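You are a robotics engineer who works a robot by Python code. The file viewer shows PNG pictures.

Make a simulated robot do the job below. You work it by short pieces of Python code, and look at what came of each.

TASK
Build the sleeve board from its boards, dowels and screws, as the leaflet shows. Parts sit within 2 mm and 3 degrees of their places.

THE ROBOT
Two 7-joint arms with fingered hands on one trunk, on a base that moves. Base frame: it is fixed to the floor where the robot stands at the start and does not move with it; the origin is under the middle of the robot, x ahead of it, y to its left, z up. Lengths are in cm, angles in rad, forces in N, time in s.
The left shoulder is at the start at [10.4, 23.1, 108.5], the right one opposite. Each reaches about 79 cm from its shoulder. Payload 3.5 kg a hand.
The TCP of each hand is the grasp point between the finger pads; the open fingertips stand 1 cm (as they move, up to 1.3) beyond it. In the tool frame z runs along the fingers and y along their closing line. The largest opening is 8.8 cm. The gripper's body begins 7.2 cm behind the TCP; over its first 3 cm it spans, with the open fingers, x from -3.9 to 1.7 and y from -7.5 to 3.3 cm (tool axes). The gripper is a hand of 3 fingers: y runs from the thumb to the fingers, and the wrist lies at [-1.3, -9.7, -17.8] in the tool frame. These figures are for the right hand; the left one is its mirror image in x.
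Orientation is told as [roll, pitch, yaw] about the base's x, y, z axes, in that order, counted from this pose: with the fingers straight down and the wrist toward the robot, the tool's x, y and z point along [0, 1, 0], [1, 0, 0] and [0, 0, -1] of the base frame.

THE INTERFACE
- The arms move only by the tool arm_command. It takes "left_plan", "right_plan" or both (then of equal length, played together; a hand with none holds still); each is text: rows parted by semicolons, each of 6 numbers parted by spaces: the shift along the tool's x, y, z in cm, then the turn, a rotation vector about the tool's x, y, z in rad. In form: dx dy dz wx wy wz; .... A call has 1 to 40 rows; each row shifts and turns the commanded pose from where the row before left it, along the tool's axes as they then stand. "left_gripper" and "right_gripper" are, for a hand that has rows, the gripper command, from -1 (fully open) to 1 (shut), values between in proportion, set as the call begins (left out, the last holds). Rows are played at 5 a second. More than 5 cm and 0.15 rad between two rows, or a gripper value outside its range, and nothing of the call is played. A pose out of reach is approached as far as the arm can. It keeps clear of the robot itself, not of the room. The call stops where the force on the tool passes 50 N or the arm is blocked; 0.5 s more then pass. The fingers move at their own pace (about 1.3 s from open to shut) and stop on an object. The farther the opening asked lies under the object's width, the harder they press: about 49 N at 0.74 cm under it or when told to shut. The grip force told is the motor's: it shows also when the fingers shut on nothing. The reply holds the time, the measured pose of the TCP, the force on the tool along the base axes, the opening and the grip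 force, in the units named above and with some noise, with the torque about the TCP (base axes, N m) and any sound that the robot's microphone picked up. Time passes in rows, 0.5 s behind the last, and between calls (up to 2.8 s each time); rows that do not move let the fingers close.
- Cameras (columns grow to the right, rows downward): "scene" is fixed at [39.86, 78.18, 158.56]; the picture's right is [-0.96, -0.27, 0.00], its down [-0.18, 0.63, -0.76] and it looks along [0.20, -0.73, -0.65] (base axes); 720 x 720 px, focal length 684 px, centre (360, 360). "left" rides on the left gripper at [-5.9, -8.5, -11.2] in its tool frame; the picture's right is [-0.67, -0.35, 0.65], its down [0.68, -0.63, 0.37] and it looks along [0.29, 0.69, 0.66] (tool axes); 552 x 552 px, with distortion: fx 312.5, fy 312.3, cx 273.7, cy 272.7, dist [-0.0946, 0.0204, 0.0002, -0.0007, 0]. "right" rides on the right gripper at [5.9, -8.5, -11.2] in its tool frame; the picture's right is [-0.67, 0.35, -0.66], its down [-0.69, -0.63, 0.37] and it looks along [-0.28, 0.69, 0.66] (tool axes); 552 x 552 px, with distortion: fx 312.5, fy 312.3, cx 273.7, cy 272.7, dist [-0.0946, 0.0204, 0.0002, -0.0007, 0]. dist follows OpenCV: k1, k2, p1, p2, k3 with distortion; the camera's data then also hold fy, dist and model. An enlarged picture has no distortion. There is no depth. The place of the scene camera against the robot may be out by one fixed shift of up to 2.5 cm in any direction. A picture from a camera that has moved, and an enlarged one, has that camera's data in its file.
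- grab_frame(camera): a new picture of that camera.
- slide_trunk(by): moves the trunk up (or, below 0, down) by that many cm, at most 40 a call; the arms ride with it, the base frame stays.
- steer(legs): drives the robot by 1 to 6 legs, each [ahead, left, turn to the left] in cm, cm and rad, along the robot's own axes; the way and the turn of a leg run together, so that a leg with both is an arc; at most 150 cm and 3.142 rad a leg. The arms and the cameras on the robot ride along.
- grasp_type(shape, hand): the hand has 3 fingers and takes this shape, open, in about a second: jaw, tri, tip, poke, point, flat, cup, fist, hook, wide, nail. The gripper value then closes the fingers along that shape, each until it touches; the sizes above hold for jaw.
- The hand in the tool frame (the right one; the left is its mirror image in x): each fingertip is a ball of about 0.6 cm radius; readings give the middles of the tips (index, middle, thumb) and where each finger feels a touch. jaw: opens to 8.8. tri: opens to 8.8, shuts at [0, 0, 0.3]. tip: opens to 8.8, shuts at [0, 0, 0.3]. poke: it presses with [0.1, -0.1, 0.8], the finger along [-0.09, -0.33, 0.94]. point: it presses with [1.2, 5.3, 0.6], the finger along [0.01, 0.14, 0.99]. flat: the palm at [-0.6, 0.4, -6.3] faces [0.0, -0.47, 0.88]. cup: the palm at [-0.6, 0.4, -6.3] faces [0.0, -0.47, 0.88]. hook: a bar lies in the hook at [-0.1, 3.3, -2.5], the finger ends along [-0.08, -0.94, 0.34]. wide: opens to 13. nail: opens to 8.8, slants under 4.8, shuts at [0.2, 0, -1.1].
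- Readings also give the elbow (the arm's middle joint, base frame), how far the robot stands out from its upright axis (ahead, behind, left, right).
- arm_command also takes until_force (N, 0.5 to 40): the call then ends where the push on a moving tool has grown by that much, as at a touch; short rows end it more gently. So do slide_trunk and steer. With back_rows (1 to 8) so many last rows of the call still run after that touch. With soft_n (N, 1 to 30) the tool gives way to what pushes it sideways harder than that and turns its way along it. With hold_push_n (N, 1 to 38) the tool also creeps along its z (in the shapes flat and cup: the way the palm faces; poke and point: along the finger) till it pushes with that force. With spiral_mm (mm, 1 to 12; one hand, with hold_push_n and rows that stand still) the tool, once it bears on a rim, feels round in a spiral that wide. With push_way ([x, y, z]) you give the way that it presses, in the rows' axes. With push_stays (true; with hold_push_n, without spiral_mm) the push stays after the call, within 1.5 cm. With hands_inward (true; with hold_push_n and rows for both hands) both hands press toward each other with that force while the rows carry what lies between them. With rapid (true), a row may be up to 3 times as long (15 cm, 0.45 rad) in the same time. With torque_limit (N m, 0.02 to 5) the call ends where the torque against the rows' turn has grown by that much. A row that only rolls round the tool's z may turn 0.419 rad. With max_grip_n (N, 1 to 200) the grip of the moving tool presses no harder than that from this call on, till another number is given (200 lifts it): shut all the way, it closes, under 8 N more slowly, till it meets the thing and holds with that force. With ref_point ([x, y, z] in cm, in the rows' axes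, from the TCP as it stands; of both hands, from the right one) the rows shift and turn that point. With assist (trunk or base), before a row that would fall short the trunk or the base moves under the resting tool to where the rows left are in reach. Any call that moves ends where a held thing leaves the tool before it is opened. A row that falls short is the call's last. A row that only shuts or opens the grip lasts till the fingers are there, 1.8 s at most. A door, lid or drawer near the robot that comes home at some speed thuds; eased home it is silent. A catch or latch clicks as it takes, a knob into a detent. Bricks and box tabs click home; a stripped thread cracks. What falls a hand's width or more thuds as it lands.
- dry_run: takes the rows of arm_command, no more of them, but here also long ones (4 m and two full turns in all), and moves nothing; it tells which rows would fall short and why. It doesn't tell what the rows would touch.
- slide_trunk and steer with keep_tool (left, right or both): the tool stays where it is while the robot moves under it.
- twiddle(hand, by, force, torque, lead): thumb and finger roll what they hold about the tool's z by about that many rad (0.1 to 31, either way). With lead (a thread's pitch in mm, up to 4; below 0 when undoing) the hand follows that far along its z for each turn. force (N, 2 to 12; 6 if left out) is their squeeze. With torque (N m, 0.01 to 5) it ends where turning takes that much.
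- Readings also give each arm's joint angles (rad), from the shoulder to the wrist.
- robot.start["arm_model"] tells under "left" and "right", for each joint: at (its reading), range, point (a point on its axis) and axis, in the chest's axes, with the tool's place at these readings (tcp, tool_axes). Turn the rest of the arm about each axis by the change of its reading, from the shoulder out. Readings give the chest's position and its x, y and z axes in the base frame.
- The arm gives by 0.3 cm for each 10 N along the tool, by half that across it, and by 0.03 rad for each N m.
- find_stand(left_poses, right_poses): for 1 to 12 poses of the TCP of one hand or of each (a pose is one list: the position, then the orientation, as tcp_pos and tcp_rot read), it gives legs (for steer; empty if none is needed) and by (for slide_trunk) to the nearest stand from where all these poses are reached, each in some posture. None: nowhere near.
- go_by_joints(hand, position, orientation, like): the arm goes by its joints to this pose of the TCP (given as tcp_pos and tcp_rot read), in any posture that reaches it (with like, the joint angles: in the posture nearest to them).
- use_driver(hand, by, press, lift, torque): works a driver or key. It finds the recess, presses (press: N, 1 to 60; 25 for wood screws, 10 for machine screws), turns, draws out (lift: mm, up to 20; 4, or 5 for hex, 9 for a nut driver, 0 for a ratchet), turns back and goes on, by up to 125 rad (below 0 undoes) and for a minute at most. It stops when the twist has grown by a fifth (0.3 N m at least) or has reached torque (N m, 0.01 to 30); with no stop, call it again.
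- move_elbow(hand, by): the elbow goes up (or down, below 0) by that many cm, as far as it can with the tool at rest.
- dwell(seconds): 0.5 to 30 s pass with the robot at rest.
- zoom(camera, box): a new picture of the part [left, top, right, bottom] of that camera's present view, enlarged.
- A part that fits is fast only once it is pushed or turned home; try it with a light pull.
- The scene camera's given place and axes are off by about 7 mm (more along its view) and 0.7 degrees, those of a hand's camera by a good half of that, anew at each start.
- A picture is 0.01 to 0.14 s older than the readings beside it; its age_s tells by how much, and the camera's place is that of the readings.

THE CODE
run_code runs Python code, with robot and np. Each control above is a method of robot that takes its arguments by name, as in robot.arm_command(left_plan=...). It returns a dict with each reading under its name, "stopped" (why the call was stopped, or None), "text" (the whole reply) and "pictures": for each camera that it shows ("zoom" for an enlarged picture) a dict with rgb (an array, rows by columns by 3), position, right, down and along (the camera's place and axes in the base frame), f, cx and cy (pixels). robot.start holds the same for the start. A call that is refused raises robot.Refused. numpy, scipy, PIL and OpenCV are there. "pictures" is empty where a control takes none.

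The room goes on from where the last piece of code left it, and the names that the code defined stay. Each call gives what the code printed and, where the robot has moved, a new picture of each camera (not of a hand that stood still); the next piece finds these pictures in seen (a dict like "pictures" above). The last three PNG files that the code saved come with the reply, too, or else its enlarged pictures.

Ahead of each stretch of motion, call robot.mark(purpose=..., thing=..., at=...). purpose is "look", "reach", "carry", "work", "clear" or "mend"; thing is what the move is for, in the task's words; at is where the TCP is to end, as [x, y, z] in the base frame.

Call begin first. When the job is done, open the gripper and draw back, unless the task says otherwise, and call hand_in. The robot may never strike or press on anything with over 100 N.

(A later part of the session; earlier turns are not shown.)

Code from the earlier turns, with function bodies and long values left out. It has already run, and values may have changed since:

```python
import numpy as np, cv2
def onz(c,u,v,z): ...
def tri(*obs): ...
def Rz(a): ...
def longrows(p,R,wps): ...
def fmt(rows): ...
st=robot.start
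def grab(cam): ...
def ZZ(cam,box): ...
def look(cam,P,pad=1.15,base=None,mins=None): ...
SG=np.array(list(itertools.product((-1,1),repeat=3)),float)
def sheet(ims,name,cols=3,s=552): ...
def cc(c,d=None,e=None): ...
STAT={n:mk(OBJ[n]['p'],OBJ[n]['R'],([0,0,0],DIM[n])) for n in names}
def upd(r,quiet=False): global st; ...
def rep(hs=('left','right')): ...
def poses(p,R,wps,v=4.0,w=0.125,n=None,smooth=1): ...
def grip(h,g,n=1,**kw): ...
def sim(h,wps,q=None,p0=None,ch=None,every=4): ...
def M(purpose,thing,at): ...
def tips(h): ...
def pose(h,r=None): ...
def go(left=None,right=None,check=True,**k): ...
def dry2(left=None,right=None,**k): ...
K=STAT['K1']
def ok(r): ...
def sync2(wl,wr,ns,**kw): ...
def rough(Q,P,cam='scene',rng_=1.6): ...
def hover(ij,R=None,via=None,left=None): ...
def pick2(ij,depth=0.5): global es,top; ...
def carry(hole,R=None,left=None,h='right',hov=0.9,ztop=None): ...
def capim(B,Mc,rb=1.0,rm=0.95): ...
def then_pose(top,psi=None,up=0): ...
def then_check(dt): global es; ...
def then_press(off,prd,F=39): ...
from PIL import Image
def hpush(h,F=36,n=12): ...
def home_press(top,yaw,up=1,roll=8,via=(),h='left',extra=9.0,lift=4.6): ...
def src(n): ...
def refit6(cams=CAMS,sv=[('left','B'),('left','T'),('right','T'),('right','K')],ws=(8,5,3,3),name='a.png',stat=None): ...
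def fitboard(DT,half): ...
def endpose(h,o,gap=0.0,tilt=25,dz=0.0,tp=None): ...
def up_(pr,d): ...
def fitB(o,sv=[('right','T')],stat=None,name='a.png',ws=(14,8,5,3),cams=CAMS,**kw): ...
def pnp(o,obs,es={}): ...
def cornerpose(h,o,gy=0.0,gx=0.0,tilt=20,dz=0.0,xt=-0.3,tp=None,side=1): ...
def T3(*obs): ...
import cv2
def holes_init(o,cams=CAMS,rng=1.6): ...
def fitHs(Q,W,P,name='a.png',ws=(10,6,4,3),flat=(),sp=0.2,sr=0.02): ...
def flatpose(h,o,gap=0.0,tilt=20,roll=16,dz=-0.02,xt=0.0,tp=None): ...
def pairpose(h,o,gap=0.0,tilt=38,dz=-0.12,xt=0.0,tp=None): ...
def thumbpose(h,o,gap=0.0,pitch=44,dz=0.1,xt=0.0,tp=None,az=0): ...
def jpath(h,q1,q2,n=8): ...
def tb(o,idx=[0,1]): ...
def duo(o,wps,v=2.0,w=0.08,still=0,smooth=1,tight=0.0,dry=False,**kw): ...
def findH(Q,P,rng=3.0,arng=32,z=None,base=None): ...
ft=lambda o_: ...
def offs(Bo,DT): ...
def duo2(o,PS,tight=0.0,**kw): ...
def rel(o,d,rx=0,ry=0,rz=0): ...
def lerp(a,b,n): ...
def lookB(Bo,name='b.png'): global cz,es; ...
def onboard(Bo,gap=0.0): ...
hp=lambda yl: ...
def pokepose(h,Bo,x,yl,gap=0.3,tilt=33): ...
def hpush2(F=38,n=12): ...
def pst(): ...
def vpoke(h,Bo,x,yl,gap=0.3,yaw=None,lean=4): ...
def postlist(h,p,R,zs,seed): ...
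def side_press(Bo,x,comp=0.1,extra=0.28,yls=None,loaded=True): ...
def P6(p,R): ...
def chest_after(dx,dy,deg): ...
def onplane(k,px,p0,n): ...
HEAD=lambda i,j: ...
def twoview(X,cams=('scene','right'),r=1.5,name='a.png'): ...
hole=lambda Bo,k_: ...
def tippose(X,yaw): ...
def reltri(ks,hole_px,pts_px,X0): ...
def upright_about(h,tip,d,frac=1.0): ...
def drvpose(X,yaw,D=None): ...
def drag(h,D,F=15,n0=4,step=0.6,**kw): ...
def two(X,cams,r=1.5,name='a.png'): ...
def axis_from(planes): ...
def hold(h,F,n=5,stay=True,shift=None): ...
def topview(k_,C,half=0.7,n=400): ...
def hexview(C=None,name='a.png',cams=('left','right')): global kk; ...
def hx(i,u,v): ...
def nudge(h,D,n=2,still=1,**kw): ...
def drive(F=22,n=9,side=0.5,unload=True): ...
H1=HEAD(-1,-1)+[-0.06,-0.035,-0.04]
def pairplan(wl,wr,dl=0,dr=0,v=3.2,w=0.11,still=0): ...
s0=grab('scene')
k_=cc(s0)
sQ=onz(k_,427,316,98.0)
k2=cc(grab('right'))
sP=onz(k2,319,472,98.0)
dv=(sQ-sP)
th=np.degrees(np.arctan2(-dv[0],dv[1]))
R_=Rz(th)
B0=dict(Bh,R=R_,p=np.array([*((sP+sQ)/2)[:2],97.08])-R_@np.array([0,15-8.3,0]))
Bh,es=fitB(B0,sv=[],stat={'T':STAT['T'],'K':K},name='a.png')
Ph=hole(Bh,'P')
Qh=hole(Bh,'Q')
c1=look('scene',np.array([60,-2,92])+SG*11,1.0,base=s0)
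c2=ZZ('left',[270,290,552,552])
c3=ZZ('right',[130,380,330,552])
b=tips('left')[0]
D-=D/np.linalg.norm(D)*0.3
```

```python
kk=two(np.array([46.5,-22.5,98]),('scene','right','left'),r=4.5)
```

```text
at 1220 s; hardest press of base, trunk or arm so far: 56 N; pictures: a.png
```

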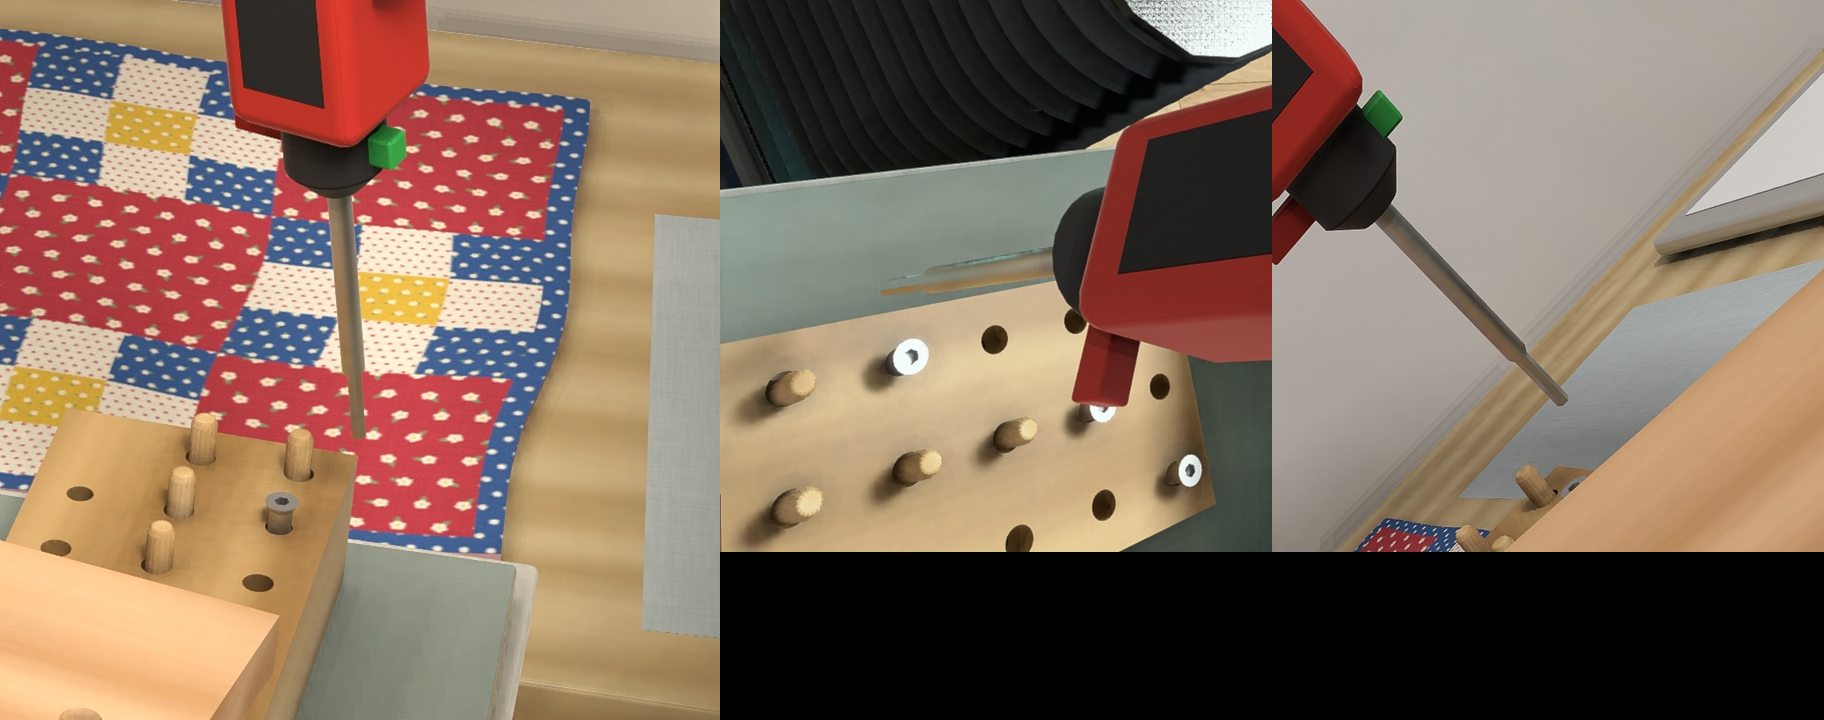

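```python
print(tri((kk[0],282,501),(kk[1],191,356)),H1)
T_,rs=tri((kk[0],359,437),(kk[1],163,287),(kk[2],290,400));print(T_,rs)
d=axis_from([(kk[0],(359,437),(341,198)),(kk[1],(163,287),(332,264)),(kk[2],(290,400),(111,215))])
p,R=pose('right');DRV=dict(t=R.T@(T_-p),a=R.T@d);print(DRV,DRV['t']-DRV['a']*DRV['t'][2]/DRV['a'][2])
k_=cc(look('right',T_+SG*0.3,1.0));Image.fromarray(np.hstack([topview(k_,T_,n=600),k_['rgb'][:,:,:].repeat(1,0) if False else cv2.resize(k_['rgb'],(600,600))])).save('a.png')
```

```text
(array([ 48.338, -22.906,  92.652]), [0.081, 0.081]) [ 48.399 -22.846  92.631]
[ 46.415 -24.144  94.485] [0.119, 0.082, 0.067]
axis [-0.155 -0.072 -0.985] lean [-8.9 -4.1] cond [1.69 0.38 0.01]
{'t': array([ 2.558, -1.988, 16.281]), 'a': array([ 0.211, -0.081,  0.974])} [-0.966 -0.637  0.   ]
at 1220 s; hardest press of base, trunk or arm so far: 56 N; pictures: a.png
```

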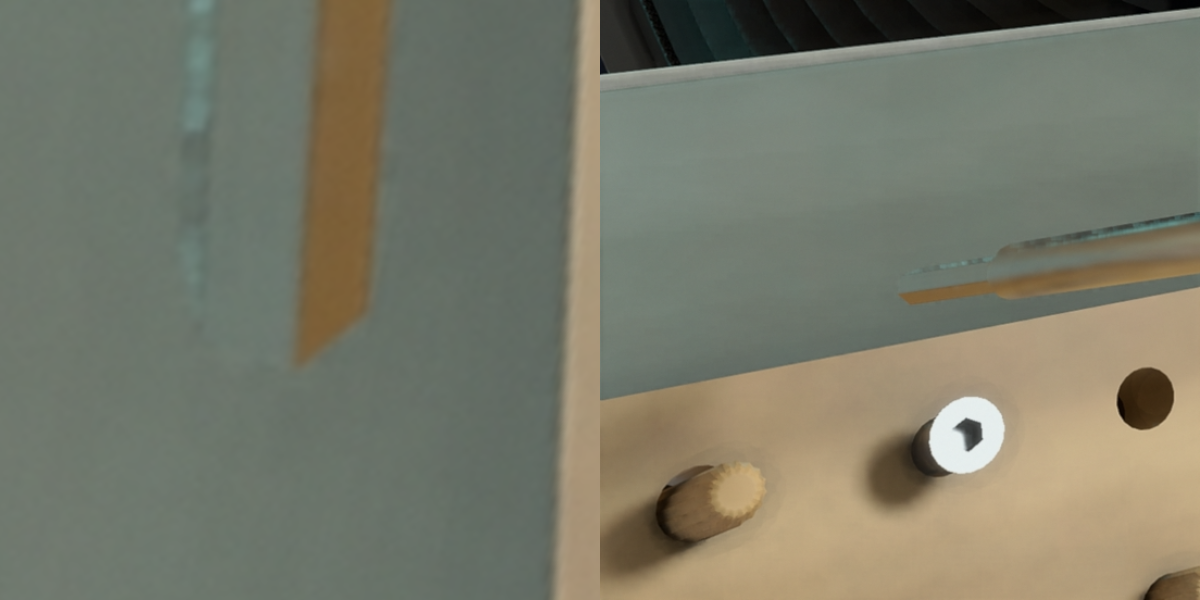

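```python
HEXB=44-132.4
for yw in (87,147):
    wr=[drvpose(H1+[0,0,1.8],(yw+132)/2),drvpose(H1+[0,0,1.0],yw),drvpose(H1+[0,0,-0.3],yw),drvpose(H1+[0,0,5.5],yw)]
    print(yw,dry2(right=wr)[:200]);q_=sim('right',wr,every=3)
```

```text
87 every row is in reach
right fingertips at the last pose, as now bent (base frame): [[46.9, -20.6, 114.3], [48.3, -20.1, 114.6], [48.8, -25.1, 114.8]]
0 [ 47.4 -23.  111.1] q [ 1.83  2.3  -1.18  1.91 -1.28  2.49  0.63] elb [ 29. -40. 116.] wr [ 54. -33. 128.] err 0.000
3 [ 47.3 -22.5 110.9] q [ 1.91  2.48 -1.2   2.03 -1.09  2.1   1.03] elb [ 24. -40. 115.] wr [ 48. -34. 128.] err 0.000
6 [ 47.5 -22.2 110.2] q [ 2.28  2.54 -1.33  2.15 -1.25  1.99  1.55] elb [ 24. -41. 109.] wr [ 45. -33. 127.] err 0.000
8 [ 47.5 -22.2 114.7] q [ 2.26  2.43 -1.2   2.04 -1.26  2.09  1.6 ] elb [ 26. -41. 111.] wr [ 44. -33. 132.] err 0.000
147 every row is in reach
right fingertips at the last pose, as now bent (base frame): [[45.6, -22.9, 114.3], [45.9, -21.4, 114.6], [50.5, -23.6, 114.8]]
0 [ 47.4 -23.2 111.1] q [ 1.81  2.27 -1.16  1.9  -1.38  2.63  0.37] elb [ 30. -40. 117.] wr [ 55. -32. 128.] err 0.000
3 [ 47.3 -23.3 111.1] q [ 1.78  2.25 -1.13  1.9  -1.52  2.79  0.05] elb [ 30. -40. 117.] wr [ 55. -31. 128.] err 0.000
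4 [ 47.3 -23.3 114.7] q [ 1.09  2.42 -0.66  1.77 -1.4   2.83 -0.26] elb [ 28. -36. 124.] wr [ 55. -31. 132.] err 0.000
at 1220 s; hardest press of base, trunk or arm so far: 56 N; pictures: scene
```

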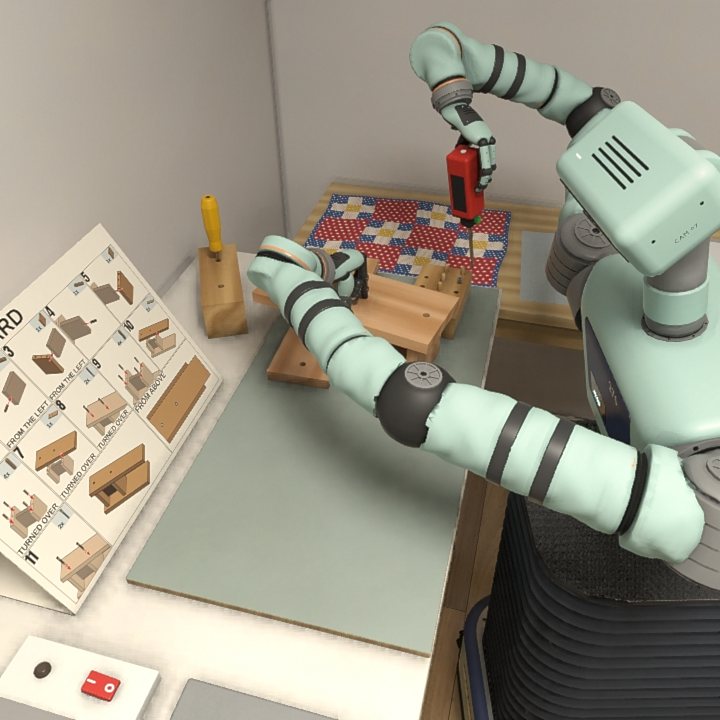

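```python
wr=[drvpose(H1+[-0.5,-0.3,1.8],110),drvpose(H1+[0,0,0.8],87)]
M('reach','screw',wr[-1][0]-[0,0,1.1])
ok(go(right=wr,v=1.0,w=0.1,still=2));print(st['right_fingertips'])
hexview(H1+[0,0,0.2],cams=('scene','right'))
```

```text
rows 13
t 1222.7 stopped: None
  right [47.52, -22.03, 110.05] [-12.1  -4.5  87.1] F [-0.5, -0.5, -3.8] M [0.0, 0.01, -0.01] w 2.76 gf 11.7 elb [22.61, -40.92, 109.99] q [ 2.18  2.57 -1.28  2.16 -1.19  1.94  1.54]
  | left_touch: [[-0.2, 0.48, 0.92], -, -]
  | right_touch: [[0.46, 1.25, 0.35], [-0.83, 1.7, 0.5], [-1.41, -2.66, 0.13]]
  | right joints allow a turn about the tool's z of: [0.0, -3.316]
  | hardest press of base, trunk or arm so far: 56 N
  | stops so far: 6, the hardest at 54 N
[[0.55, 1.46, 0.46], [-0.82, 2.1, 0.54], [-1.56, -2.97, 0.15]]
at 1223 s; hardest press of base, trunk or arm so far: 56 N; pictures: scene, right, a.png
```

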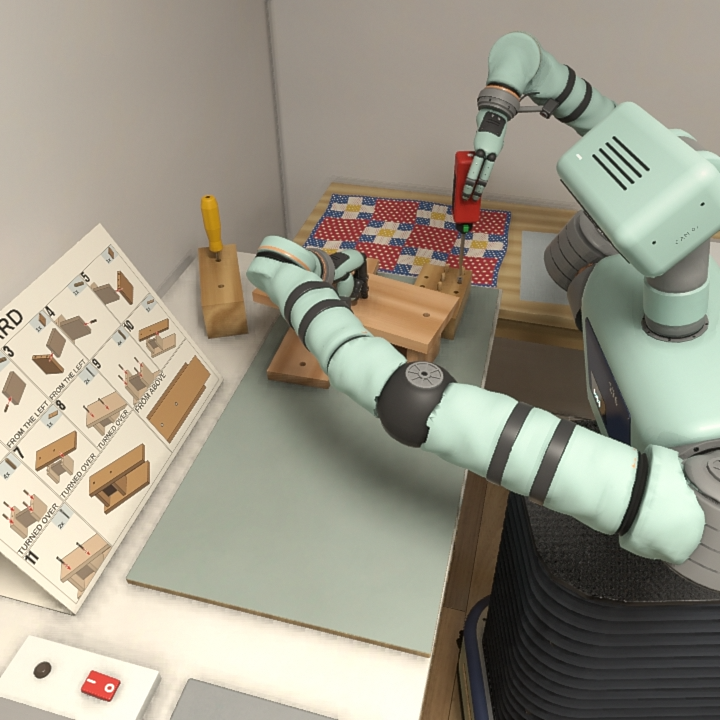

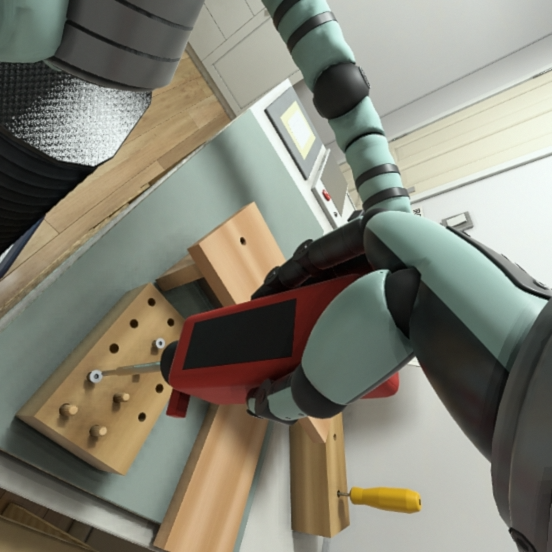

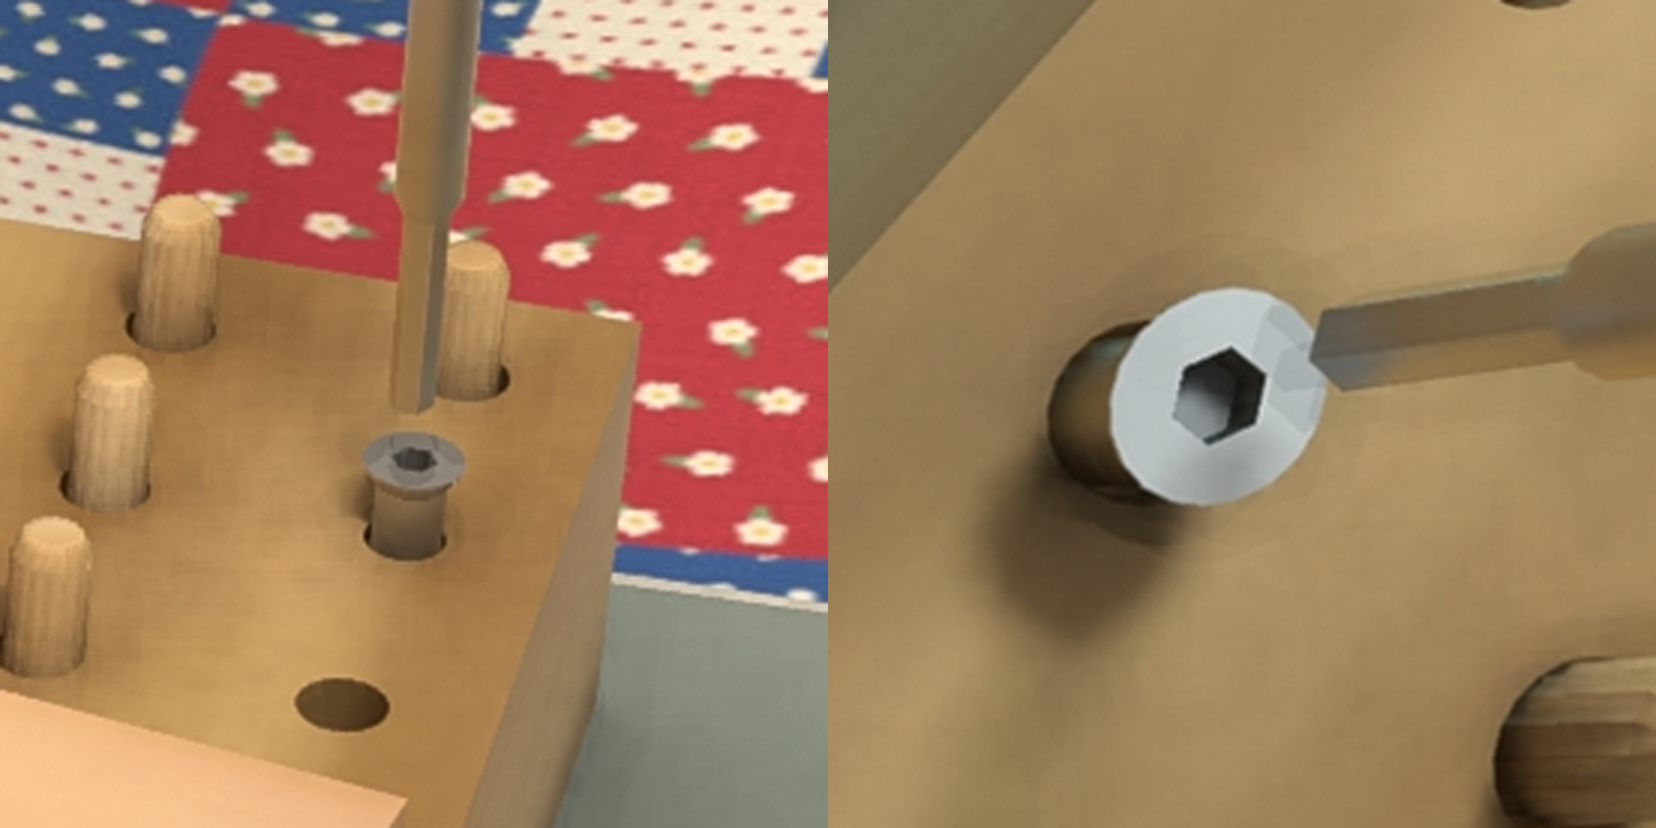

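```python
o=reltri(kk,[hx(0,414,460),hx(1,1220,395)],[[hx(0,412,402),hx(1,1356,344)]],H1)
def about_tip(h,tip,D,dyaw=0,n=3,still=1,**kw):
    p,R=pose(h);PS=[(tip+np.array(D)*f+Rz(dyaw*f)@(p-tip),Rz(dyaw*f)@R) for f in np.arange(1,n+1)/n]
    return ok(upd(robot.arm_command(**{h+'_plan':fmt(longrows(p,R,PS+[PS[-1]]*still))},**kw),True))
about_tip('right',H1+o[0],-o[0]+[0,0,0.2],6)
hexview(H1+[0,0,0.2],cams=('scene','right'))
```

```text
[0.067 0.26  0.835] [0.015, 0.015]
at 1225 s; hardest press of base, trunk or arm so far: 56 N; pictures: scene, right, a.png
```

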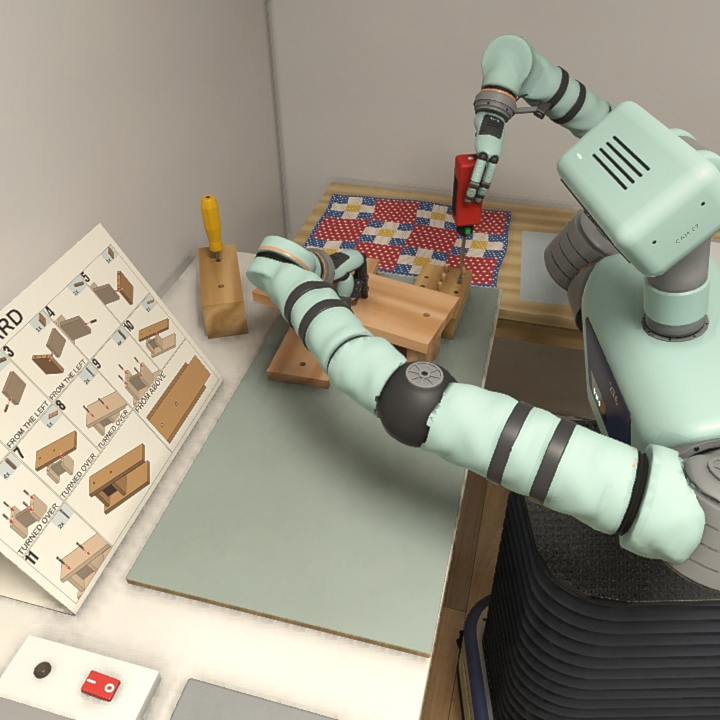

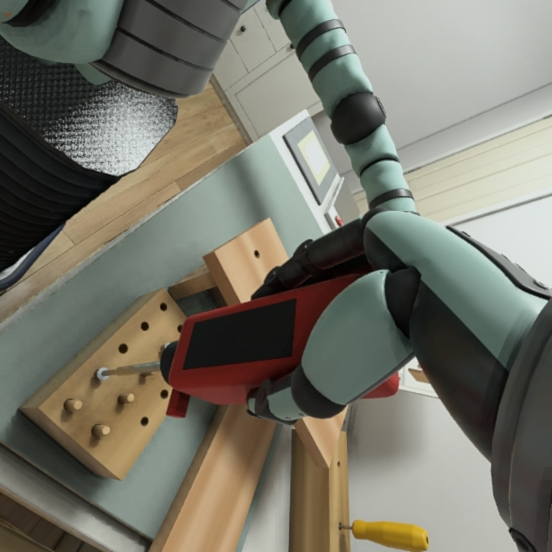

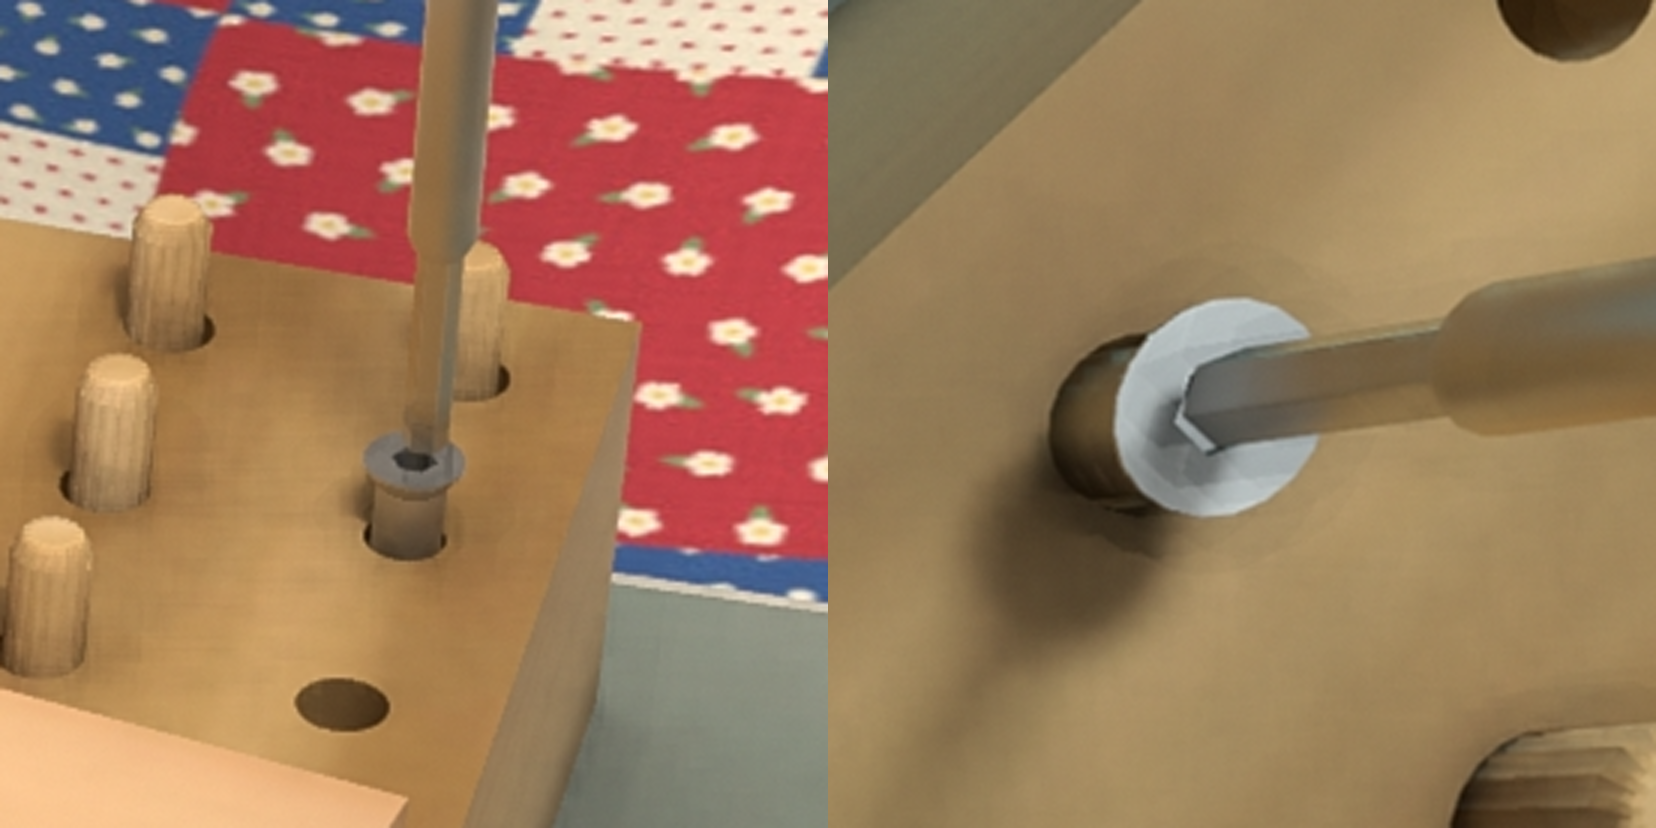

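```python
o=reltri(kk,[hx(0,414,460),hx(1,1220,407)],[[hx(0,427,446),hx(1,1233,403)]],H1)
nudge('right',np.r_[-o[0][:2]*0.8,-0.05],n=1,still=1)
hexview(H1+[0,0,0.2],cams=('scene','right'))
```

```text
[-0.071 -0.017  0.185] [0.041, 0.041]
at 1225 s; hardest press of base, trunk or arm so far: 56 N; pictures: scene, a.png
```

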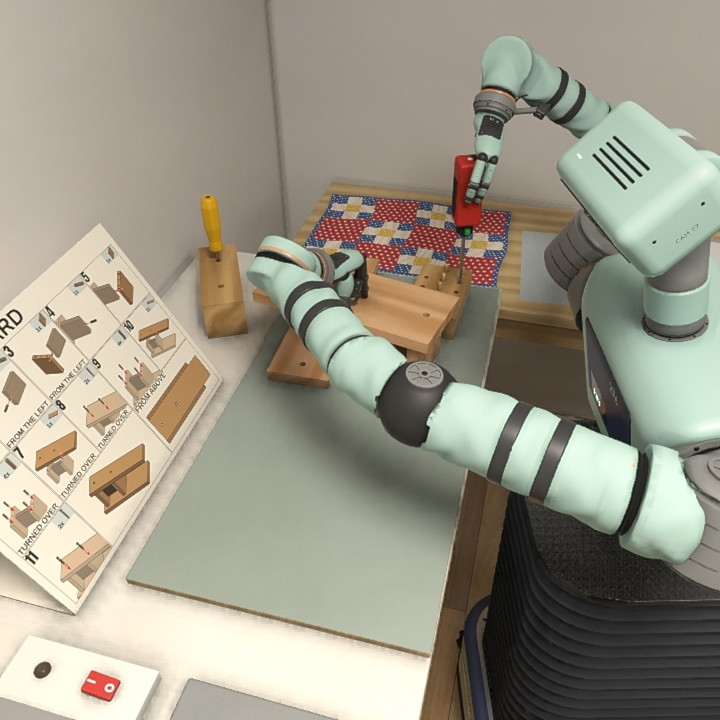

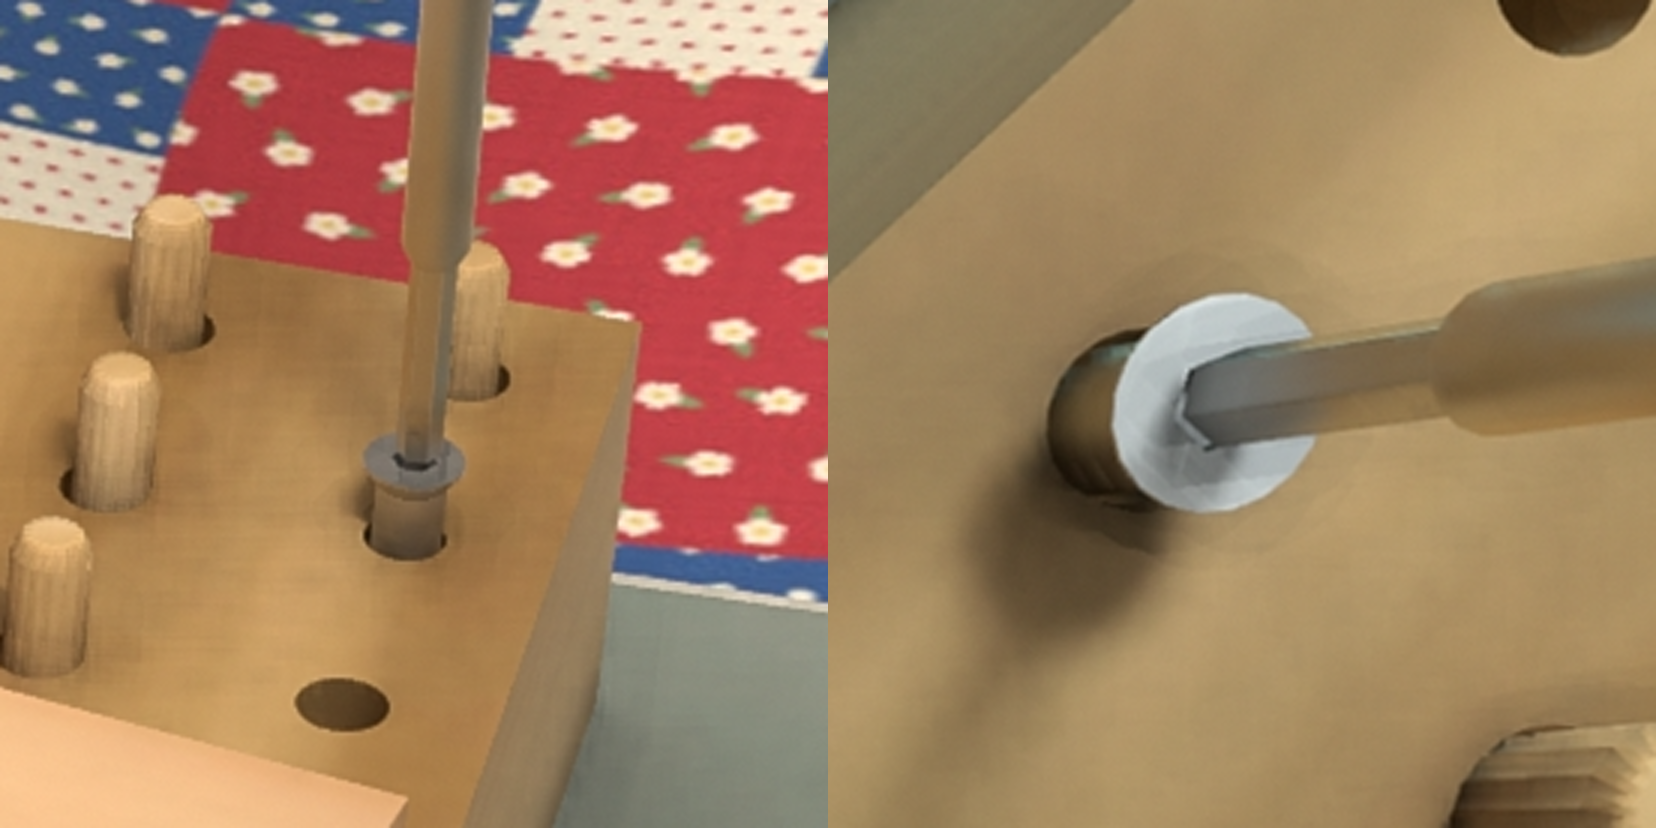

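```python
z0=pose('right')[0][2]
r=nudge('right',[0.02,0,-0.6],n=6,still=0,until_force=3.5);rep(('right',));print(pose('right')[0][2]-z0,st['right_fingertips'])
hexview(H1+[0,0,0.2],cams=('scene','right'))
```

```text
t 1227.3 stopped: stopped in row 6 (right hand): the force on the tool changed by as much as was asked; the commanded pose now lies on the row's line, as far along as the tool got
  right [47.39, -22.63, 108.91] [-12.1  -4.7  93.2] F [0.5, 0.7, -2.0] M [0.01, 0.03, 0.0] w 2.81 gf 12.5 elb [22.87, -41.11, 109.5] q [ 2.23  2.56 -1.36  2.15 -1.23  2.    1.41]
  | left_touch: [[-0.18, 0.55, 0.94], -, -]
  | right_touch: [[0.51, 1.25, 0.42], [-0.87, 1.66, 0.5], [-1.44, -2.62, 0.15]]
  | right joints allow a turn about the tool's z of: [0.0, -3.142]
  | hardest press of base, trunk or arm so far: 56 N
  | stops so far: 6, the hardest at 54 N
  | stopped in row 6 (right hand): the force on the tool changed by as much as was asked; the commanded pose now lies on the row's line, as far along as the tool got
-0.5200000000000102 [[0.55, 1.46, 0.46], [-0.82, 2.1, 0.54], [-1.48, -2.87, -0.05]]
at 1227 s; hardest press of base, trunk or arm so far: 56 N; pictures: scene, right, a.png
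```

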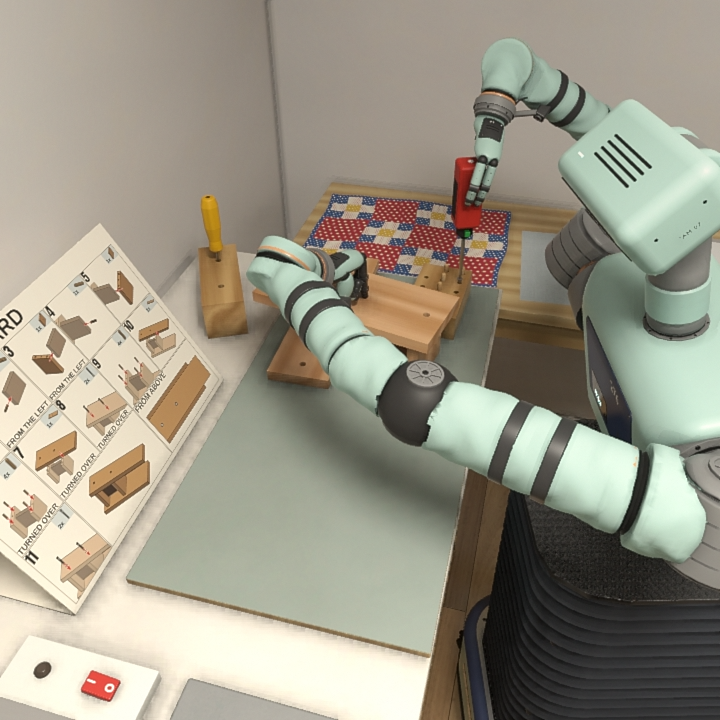

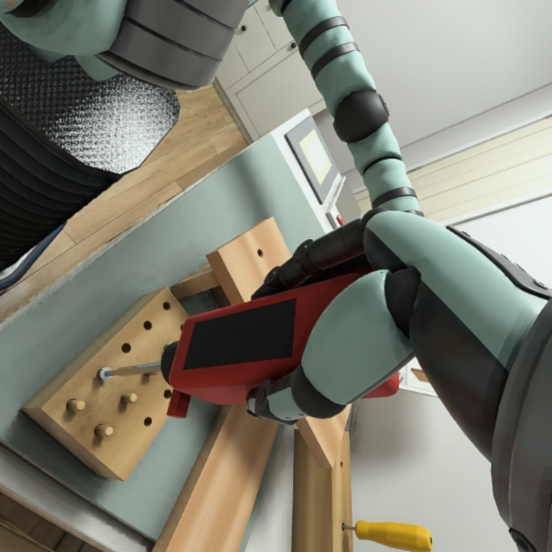

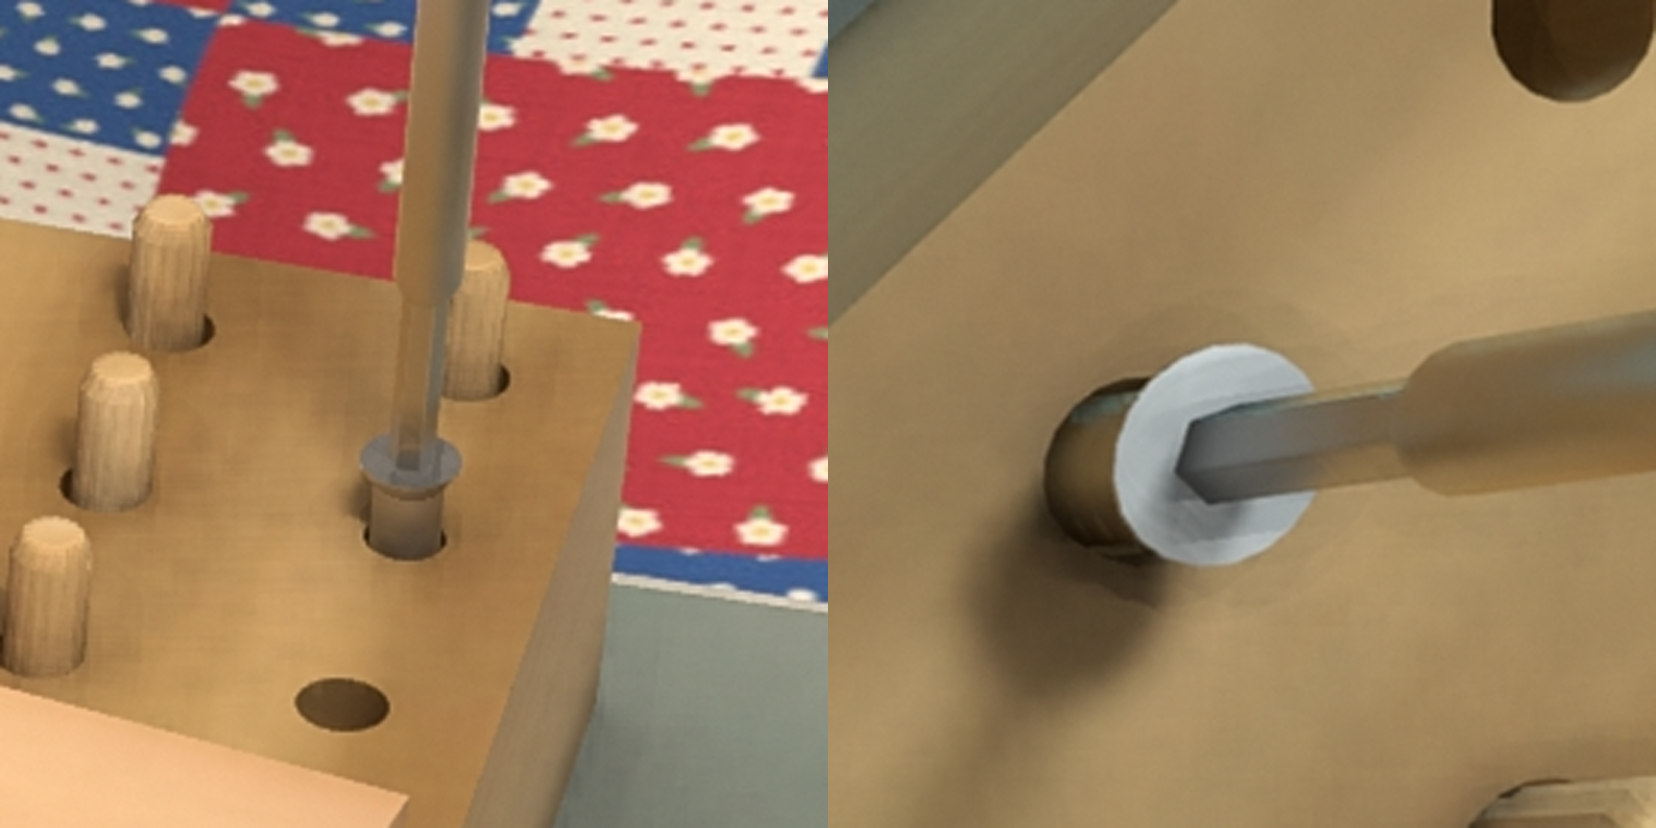

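```python
p,R=pose('right');DRV['t']=R.T@(H1+[0.03,0,-0.3]-p);print(DRV)
M('carry','screw',drvpose(Qh+[0,0,3.0],100)[0])
nudge('right',[0,0,1.6],n=5,still=0);rep(('right',))
kk=two(H1+[0,0,1.0],('scene','right'),r=2.5)
```

```text
{'t': array([ 2.454, -1.631, 16.349]), 'a': array([ 0.211, -0.081,  0.974])}
t 1229.0 stopped: None
  right [47.46, -22.36, 110.45] [-12.1  -4.7  93.2] F [0.0, -0.1, -3.3] M [0.0, 0.02, 0.02] w 2.81 gf 12.5 elb [23.65, -41.16, 109.98] q [ 2.22  2.52 -1.31  2.12 -1.22  2.03  1.42]
  | left_touch: [[-0.19, 0.53, 0.83], -, -]
  | right_touch: [[0.44, 1.21, 0.43], [-0.93, 1.78, 0.52], [-1.37, -2.54, 0.11]]
  | right joints allow a turn about the tool's z of: [0.175, -3.316]
  | hardest press of base, trunk or arm so far: 56 N
  | stops so far: 6, the hardest at 54 N
at 1230 s; hardest press of base, trunk or arm so far: 56 N; pictures: scene, right, a.png
```

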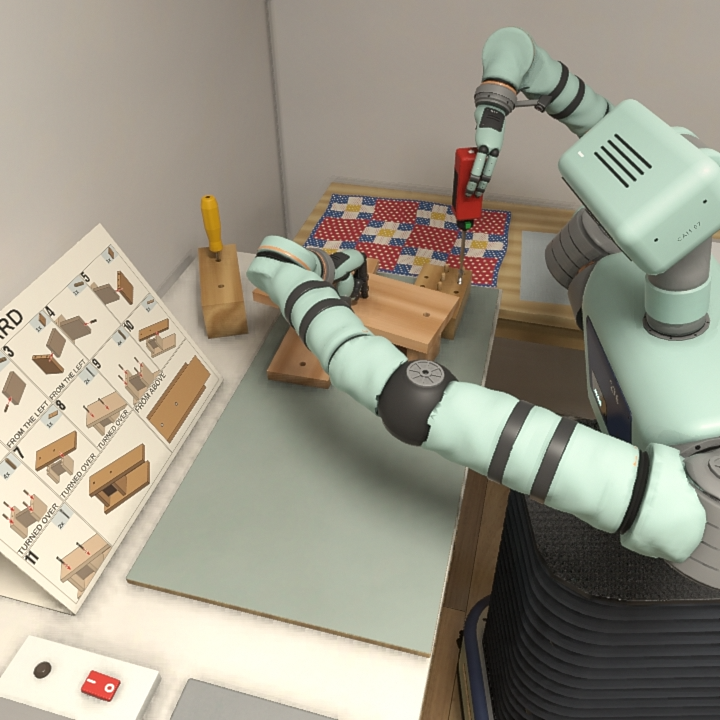

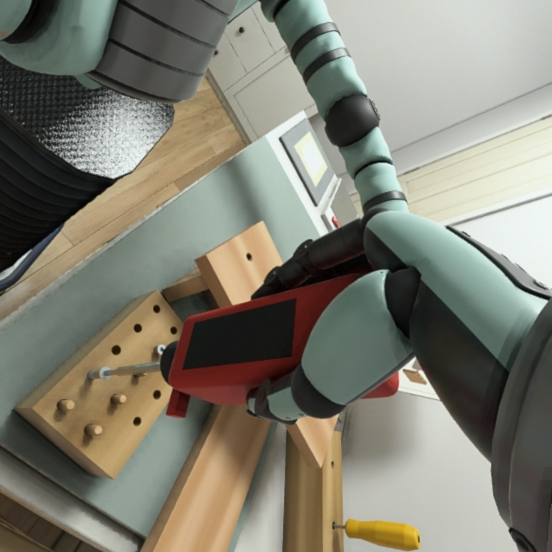

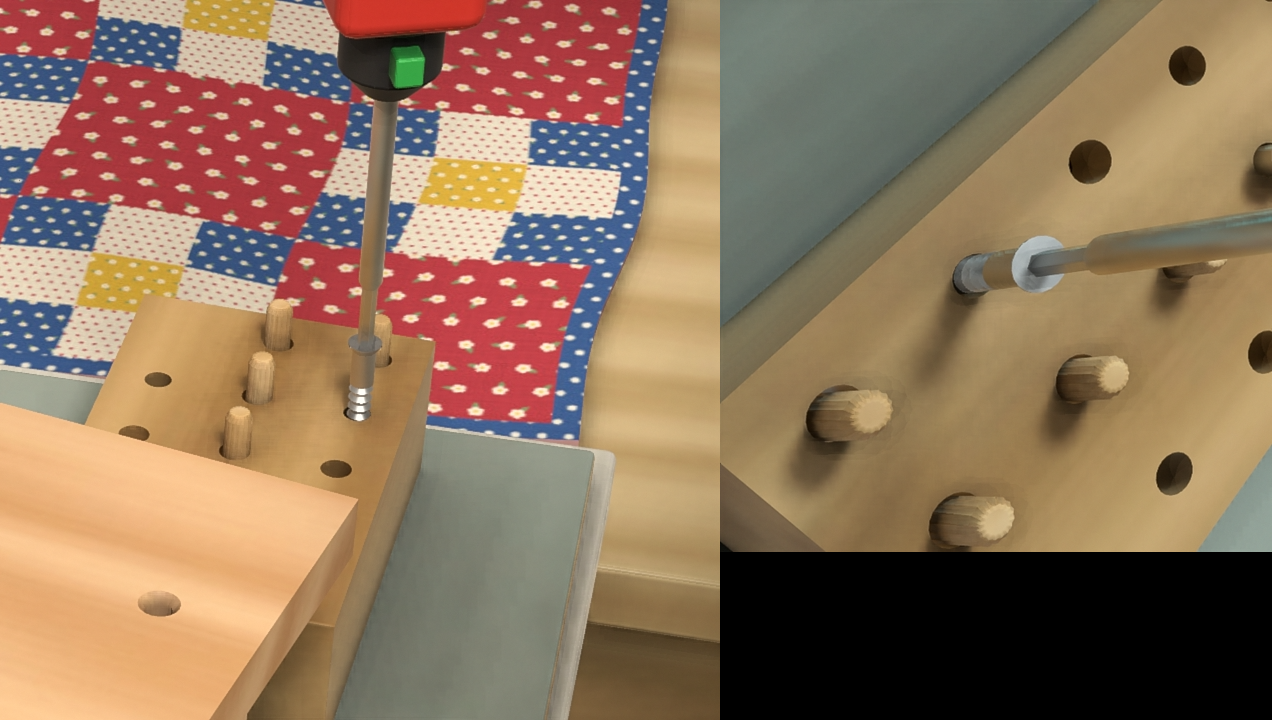

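```python
p,R=pose('right')
wr=[(p+[0,0,3.0],R),drvpose(H1+[0.2,1.0,11.4],95),drvpose(Qh+[-0.2,-2,6.6],100),drvpose(Qh+[0,0,5.5],100)]
print(dry2(right=wr)[:150]);q_=sim('right',wr,every=3)
M('carry','screw',wr[-1][0]-[0,0,2.9])
PS=poses(p,R,wr[:1],v=0.45,smooth=0)+poses(*wr[0],wr[1:],v=2.0,w=0.1);PS+=[PS[-1]]
ok(upd(robot.arm_command(right_plan=fmt(longrows(p,R,PS)))));print(st['right_fingertips'])
kk=two(Qh+[0,0,2.8],('scene','left','right'),r=2.6)
```

```text
every row is in reach
right fingertips at the last pose, as now bent (base frame): [[49.0, -2.3, 119.7], [50.2, -1.5, 119.9], [51.8, -6.3, 120.1]]
0 [ 47.5 -22.3 114.2] q [ 2.21  2.43 -1.22  2.02 -1.22  2.11  1.46] elb [ 26. -41. 112.] wr [ 46. -34. 131.] err 0.000
3 [ 48.1 -17.5 120.7] q [ 2.22  2.16 -1.02  1.9  -1.2   2.13  1.67] elb [ 33. -40. 116.] wr [ 47. -29. 138.] err 0.000
6 [ 49.6  -6.9 121.1] q [ 2.24  1.88 -1.01  2.   -1.11  1.81  2.03] elb [ 40. -38. 119.] wr [ 49. -18. 138.] err 0.000
7 [ 50.   -3.6 120. ] q [ 2.23  1.81 -1.01  2.04 -1.1   1.68  2.14] elb [ 41. -36. 120.] wr [ 49. -15. 137.] err 0.000
t 1235.3 stopped: None
  left [61.44, -5.55, 98.54] [  -6.9  -22.4 -103.9] F [0.9, 6.0, 19.4] M [-0.11, 0.08, -0.02] w 0.0 gf 0.0 elb [46.14, 26.79, 109.61] q [ 1.98  0.02 -1.23  0.67 -0.99  1.46  1.56]
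  right [49.85, -3.75, 119.97] [-12.4  -4.5 100.7] F [0.2, 0.0, -2.9] M [0.01, 0.01, -0.02] w 2.81 gf 12.0 elb [41.54, -36.2, 119.31] q [ 2.19  1.82 -0.95  2.05 -1.1   1.7   2.14]
  | left_touch: [[-0.18, 0.64, 0.9], -, -]
  | right_touch: [[0.48, 1.21, 0.37], [-0.9, 1.63, 0.45], [-1.33, -2.63, 0.12]]
  | right joints allow a turn about the tool's z of: [0.698, -1.571]
  | hardest press of base, trunk or arm so far: 56 N
  | stops so far: 6, the hardest at 54 N
[[0.55, 1.46, 0.46], [-0.82, 2.1, 0.54], [-1.36, -2.83, 0.06]]
at 1235 s; hardest press of base, trunk or arm so far: 56 N; pictures: scene, right, a.png
```

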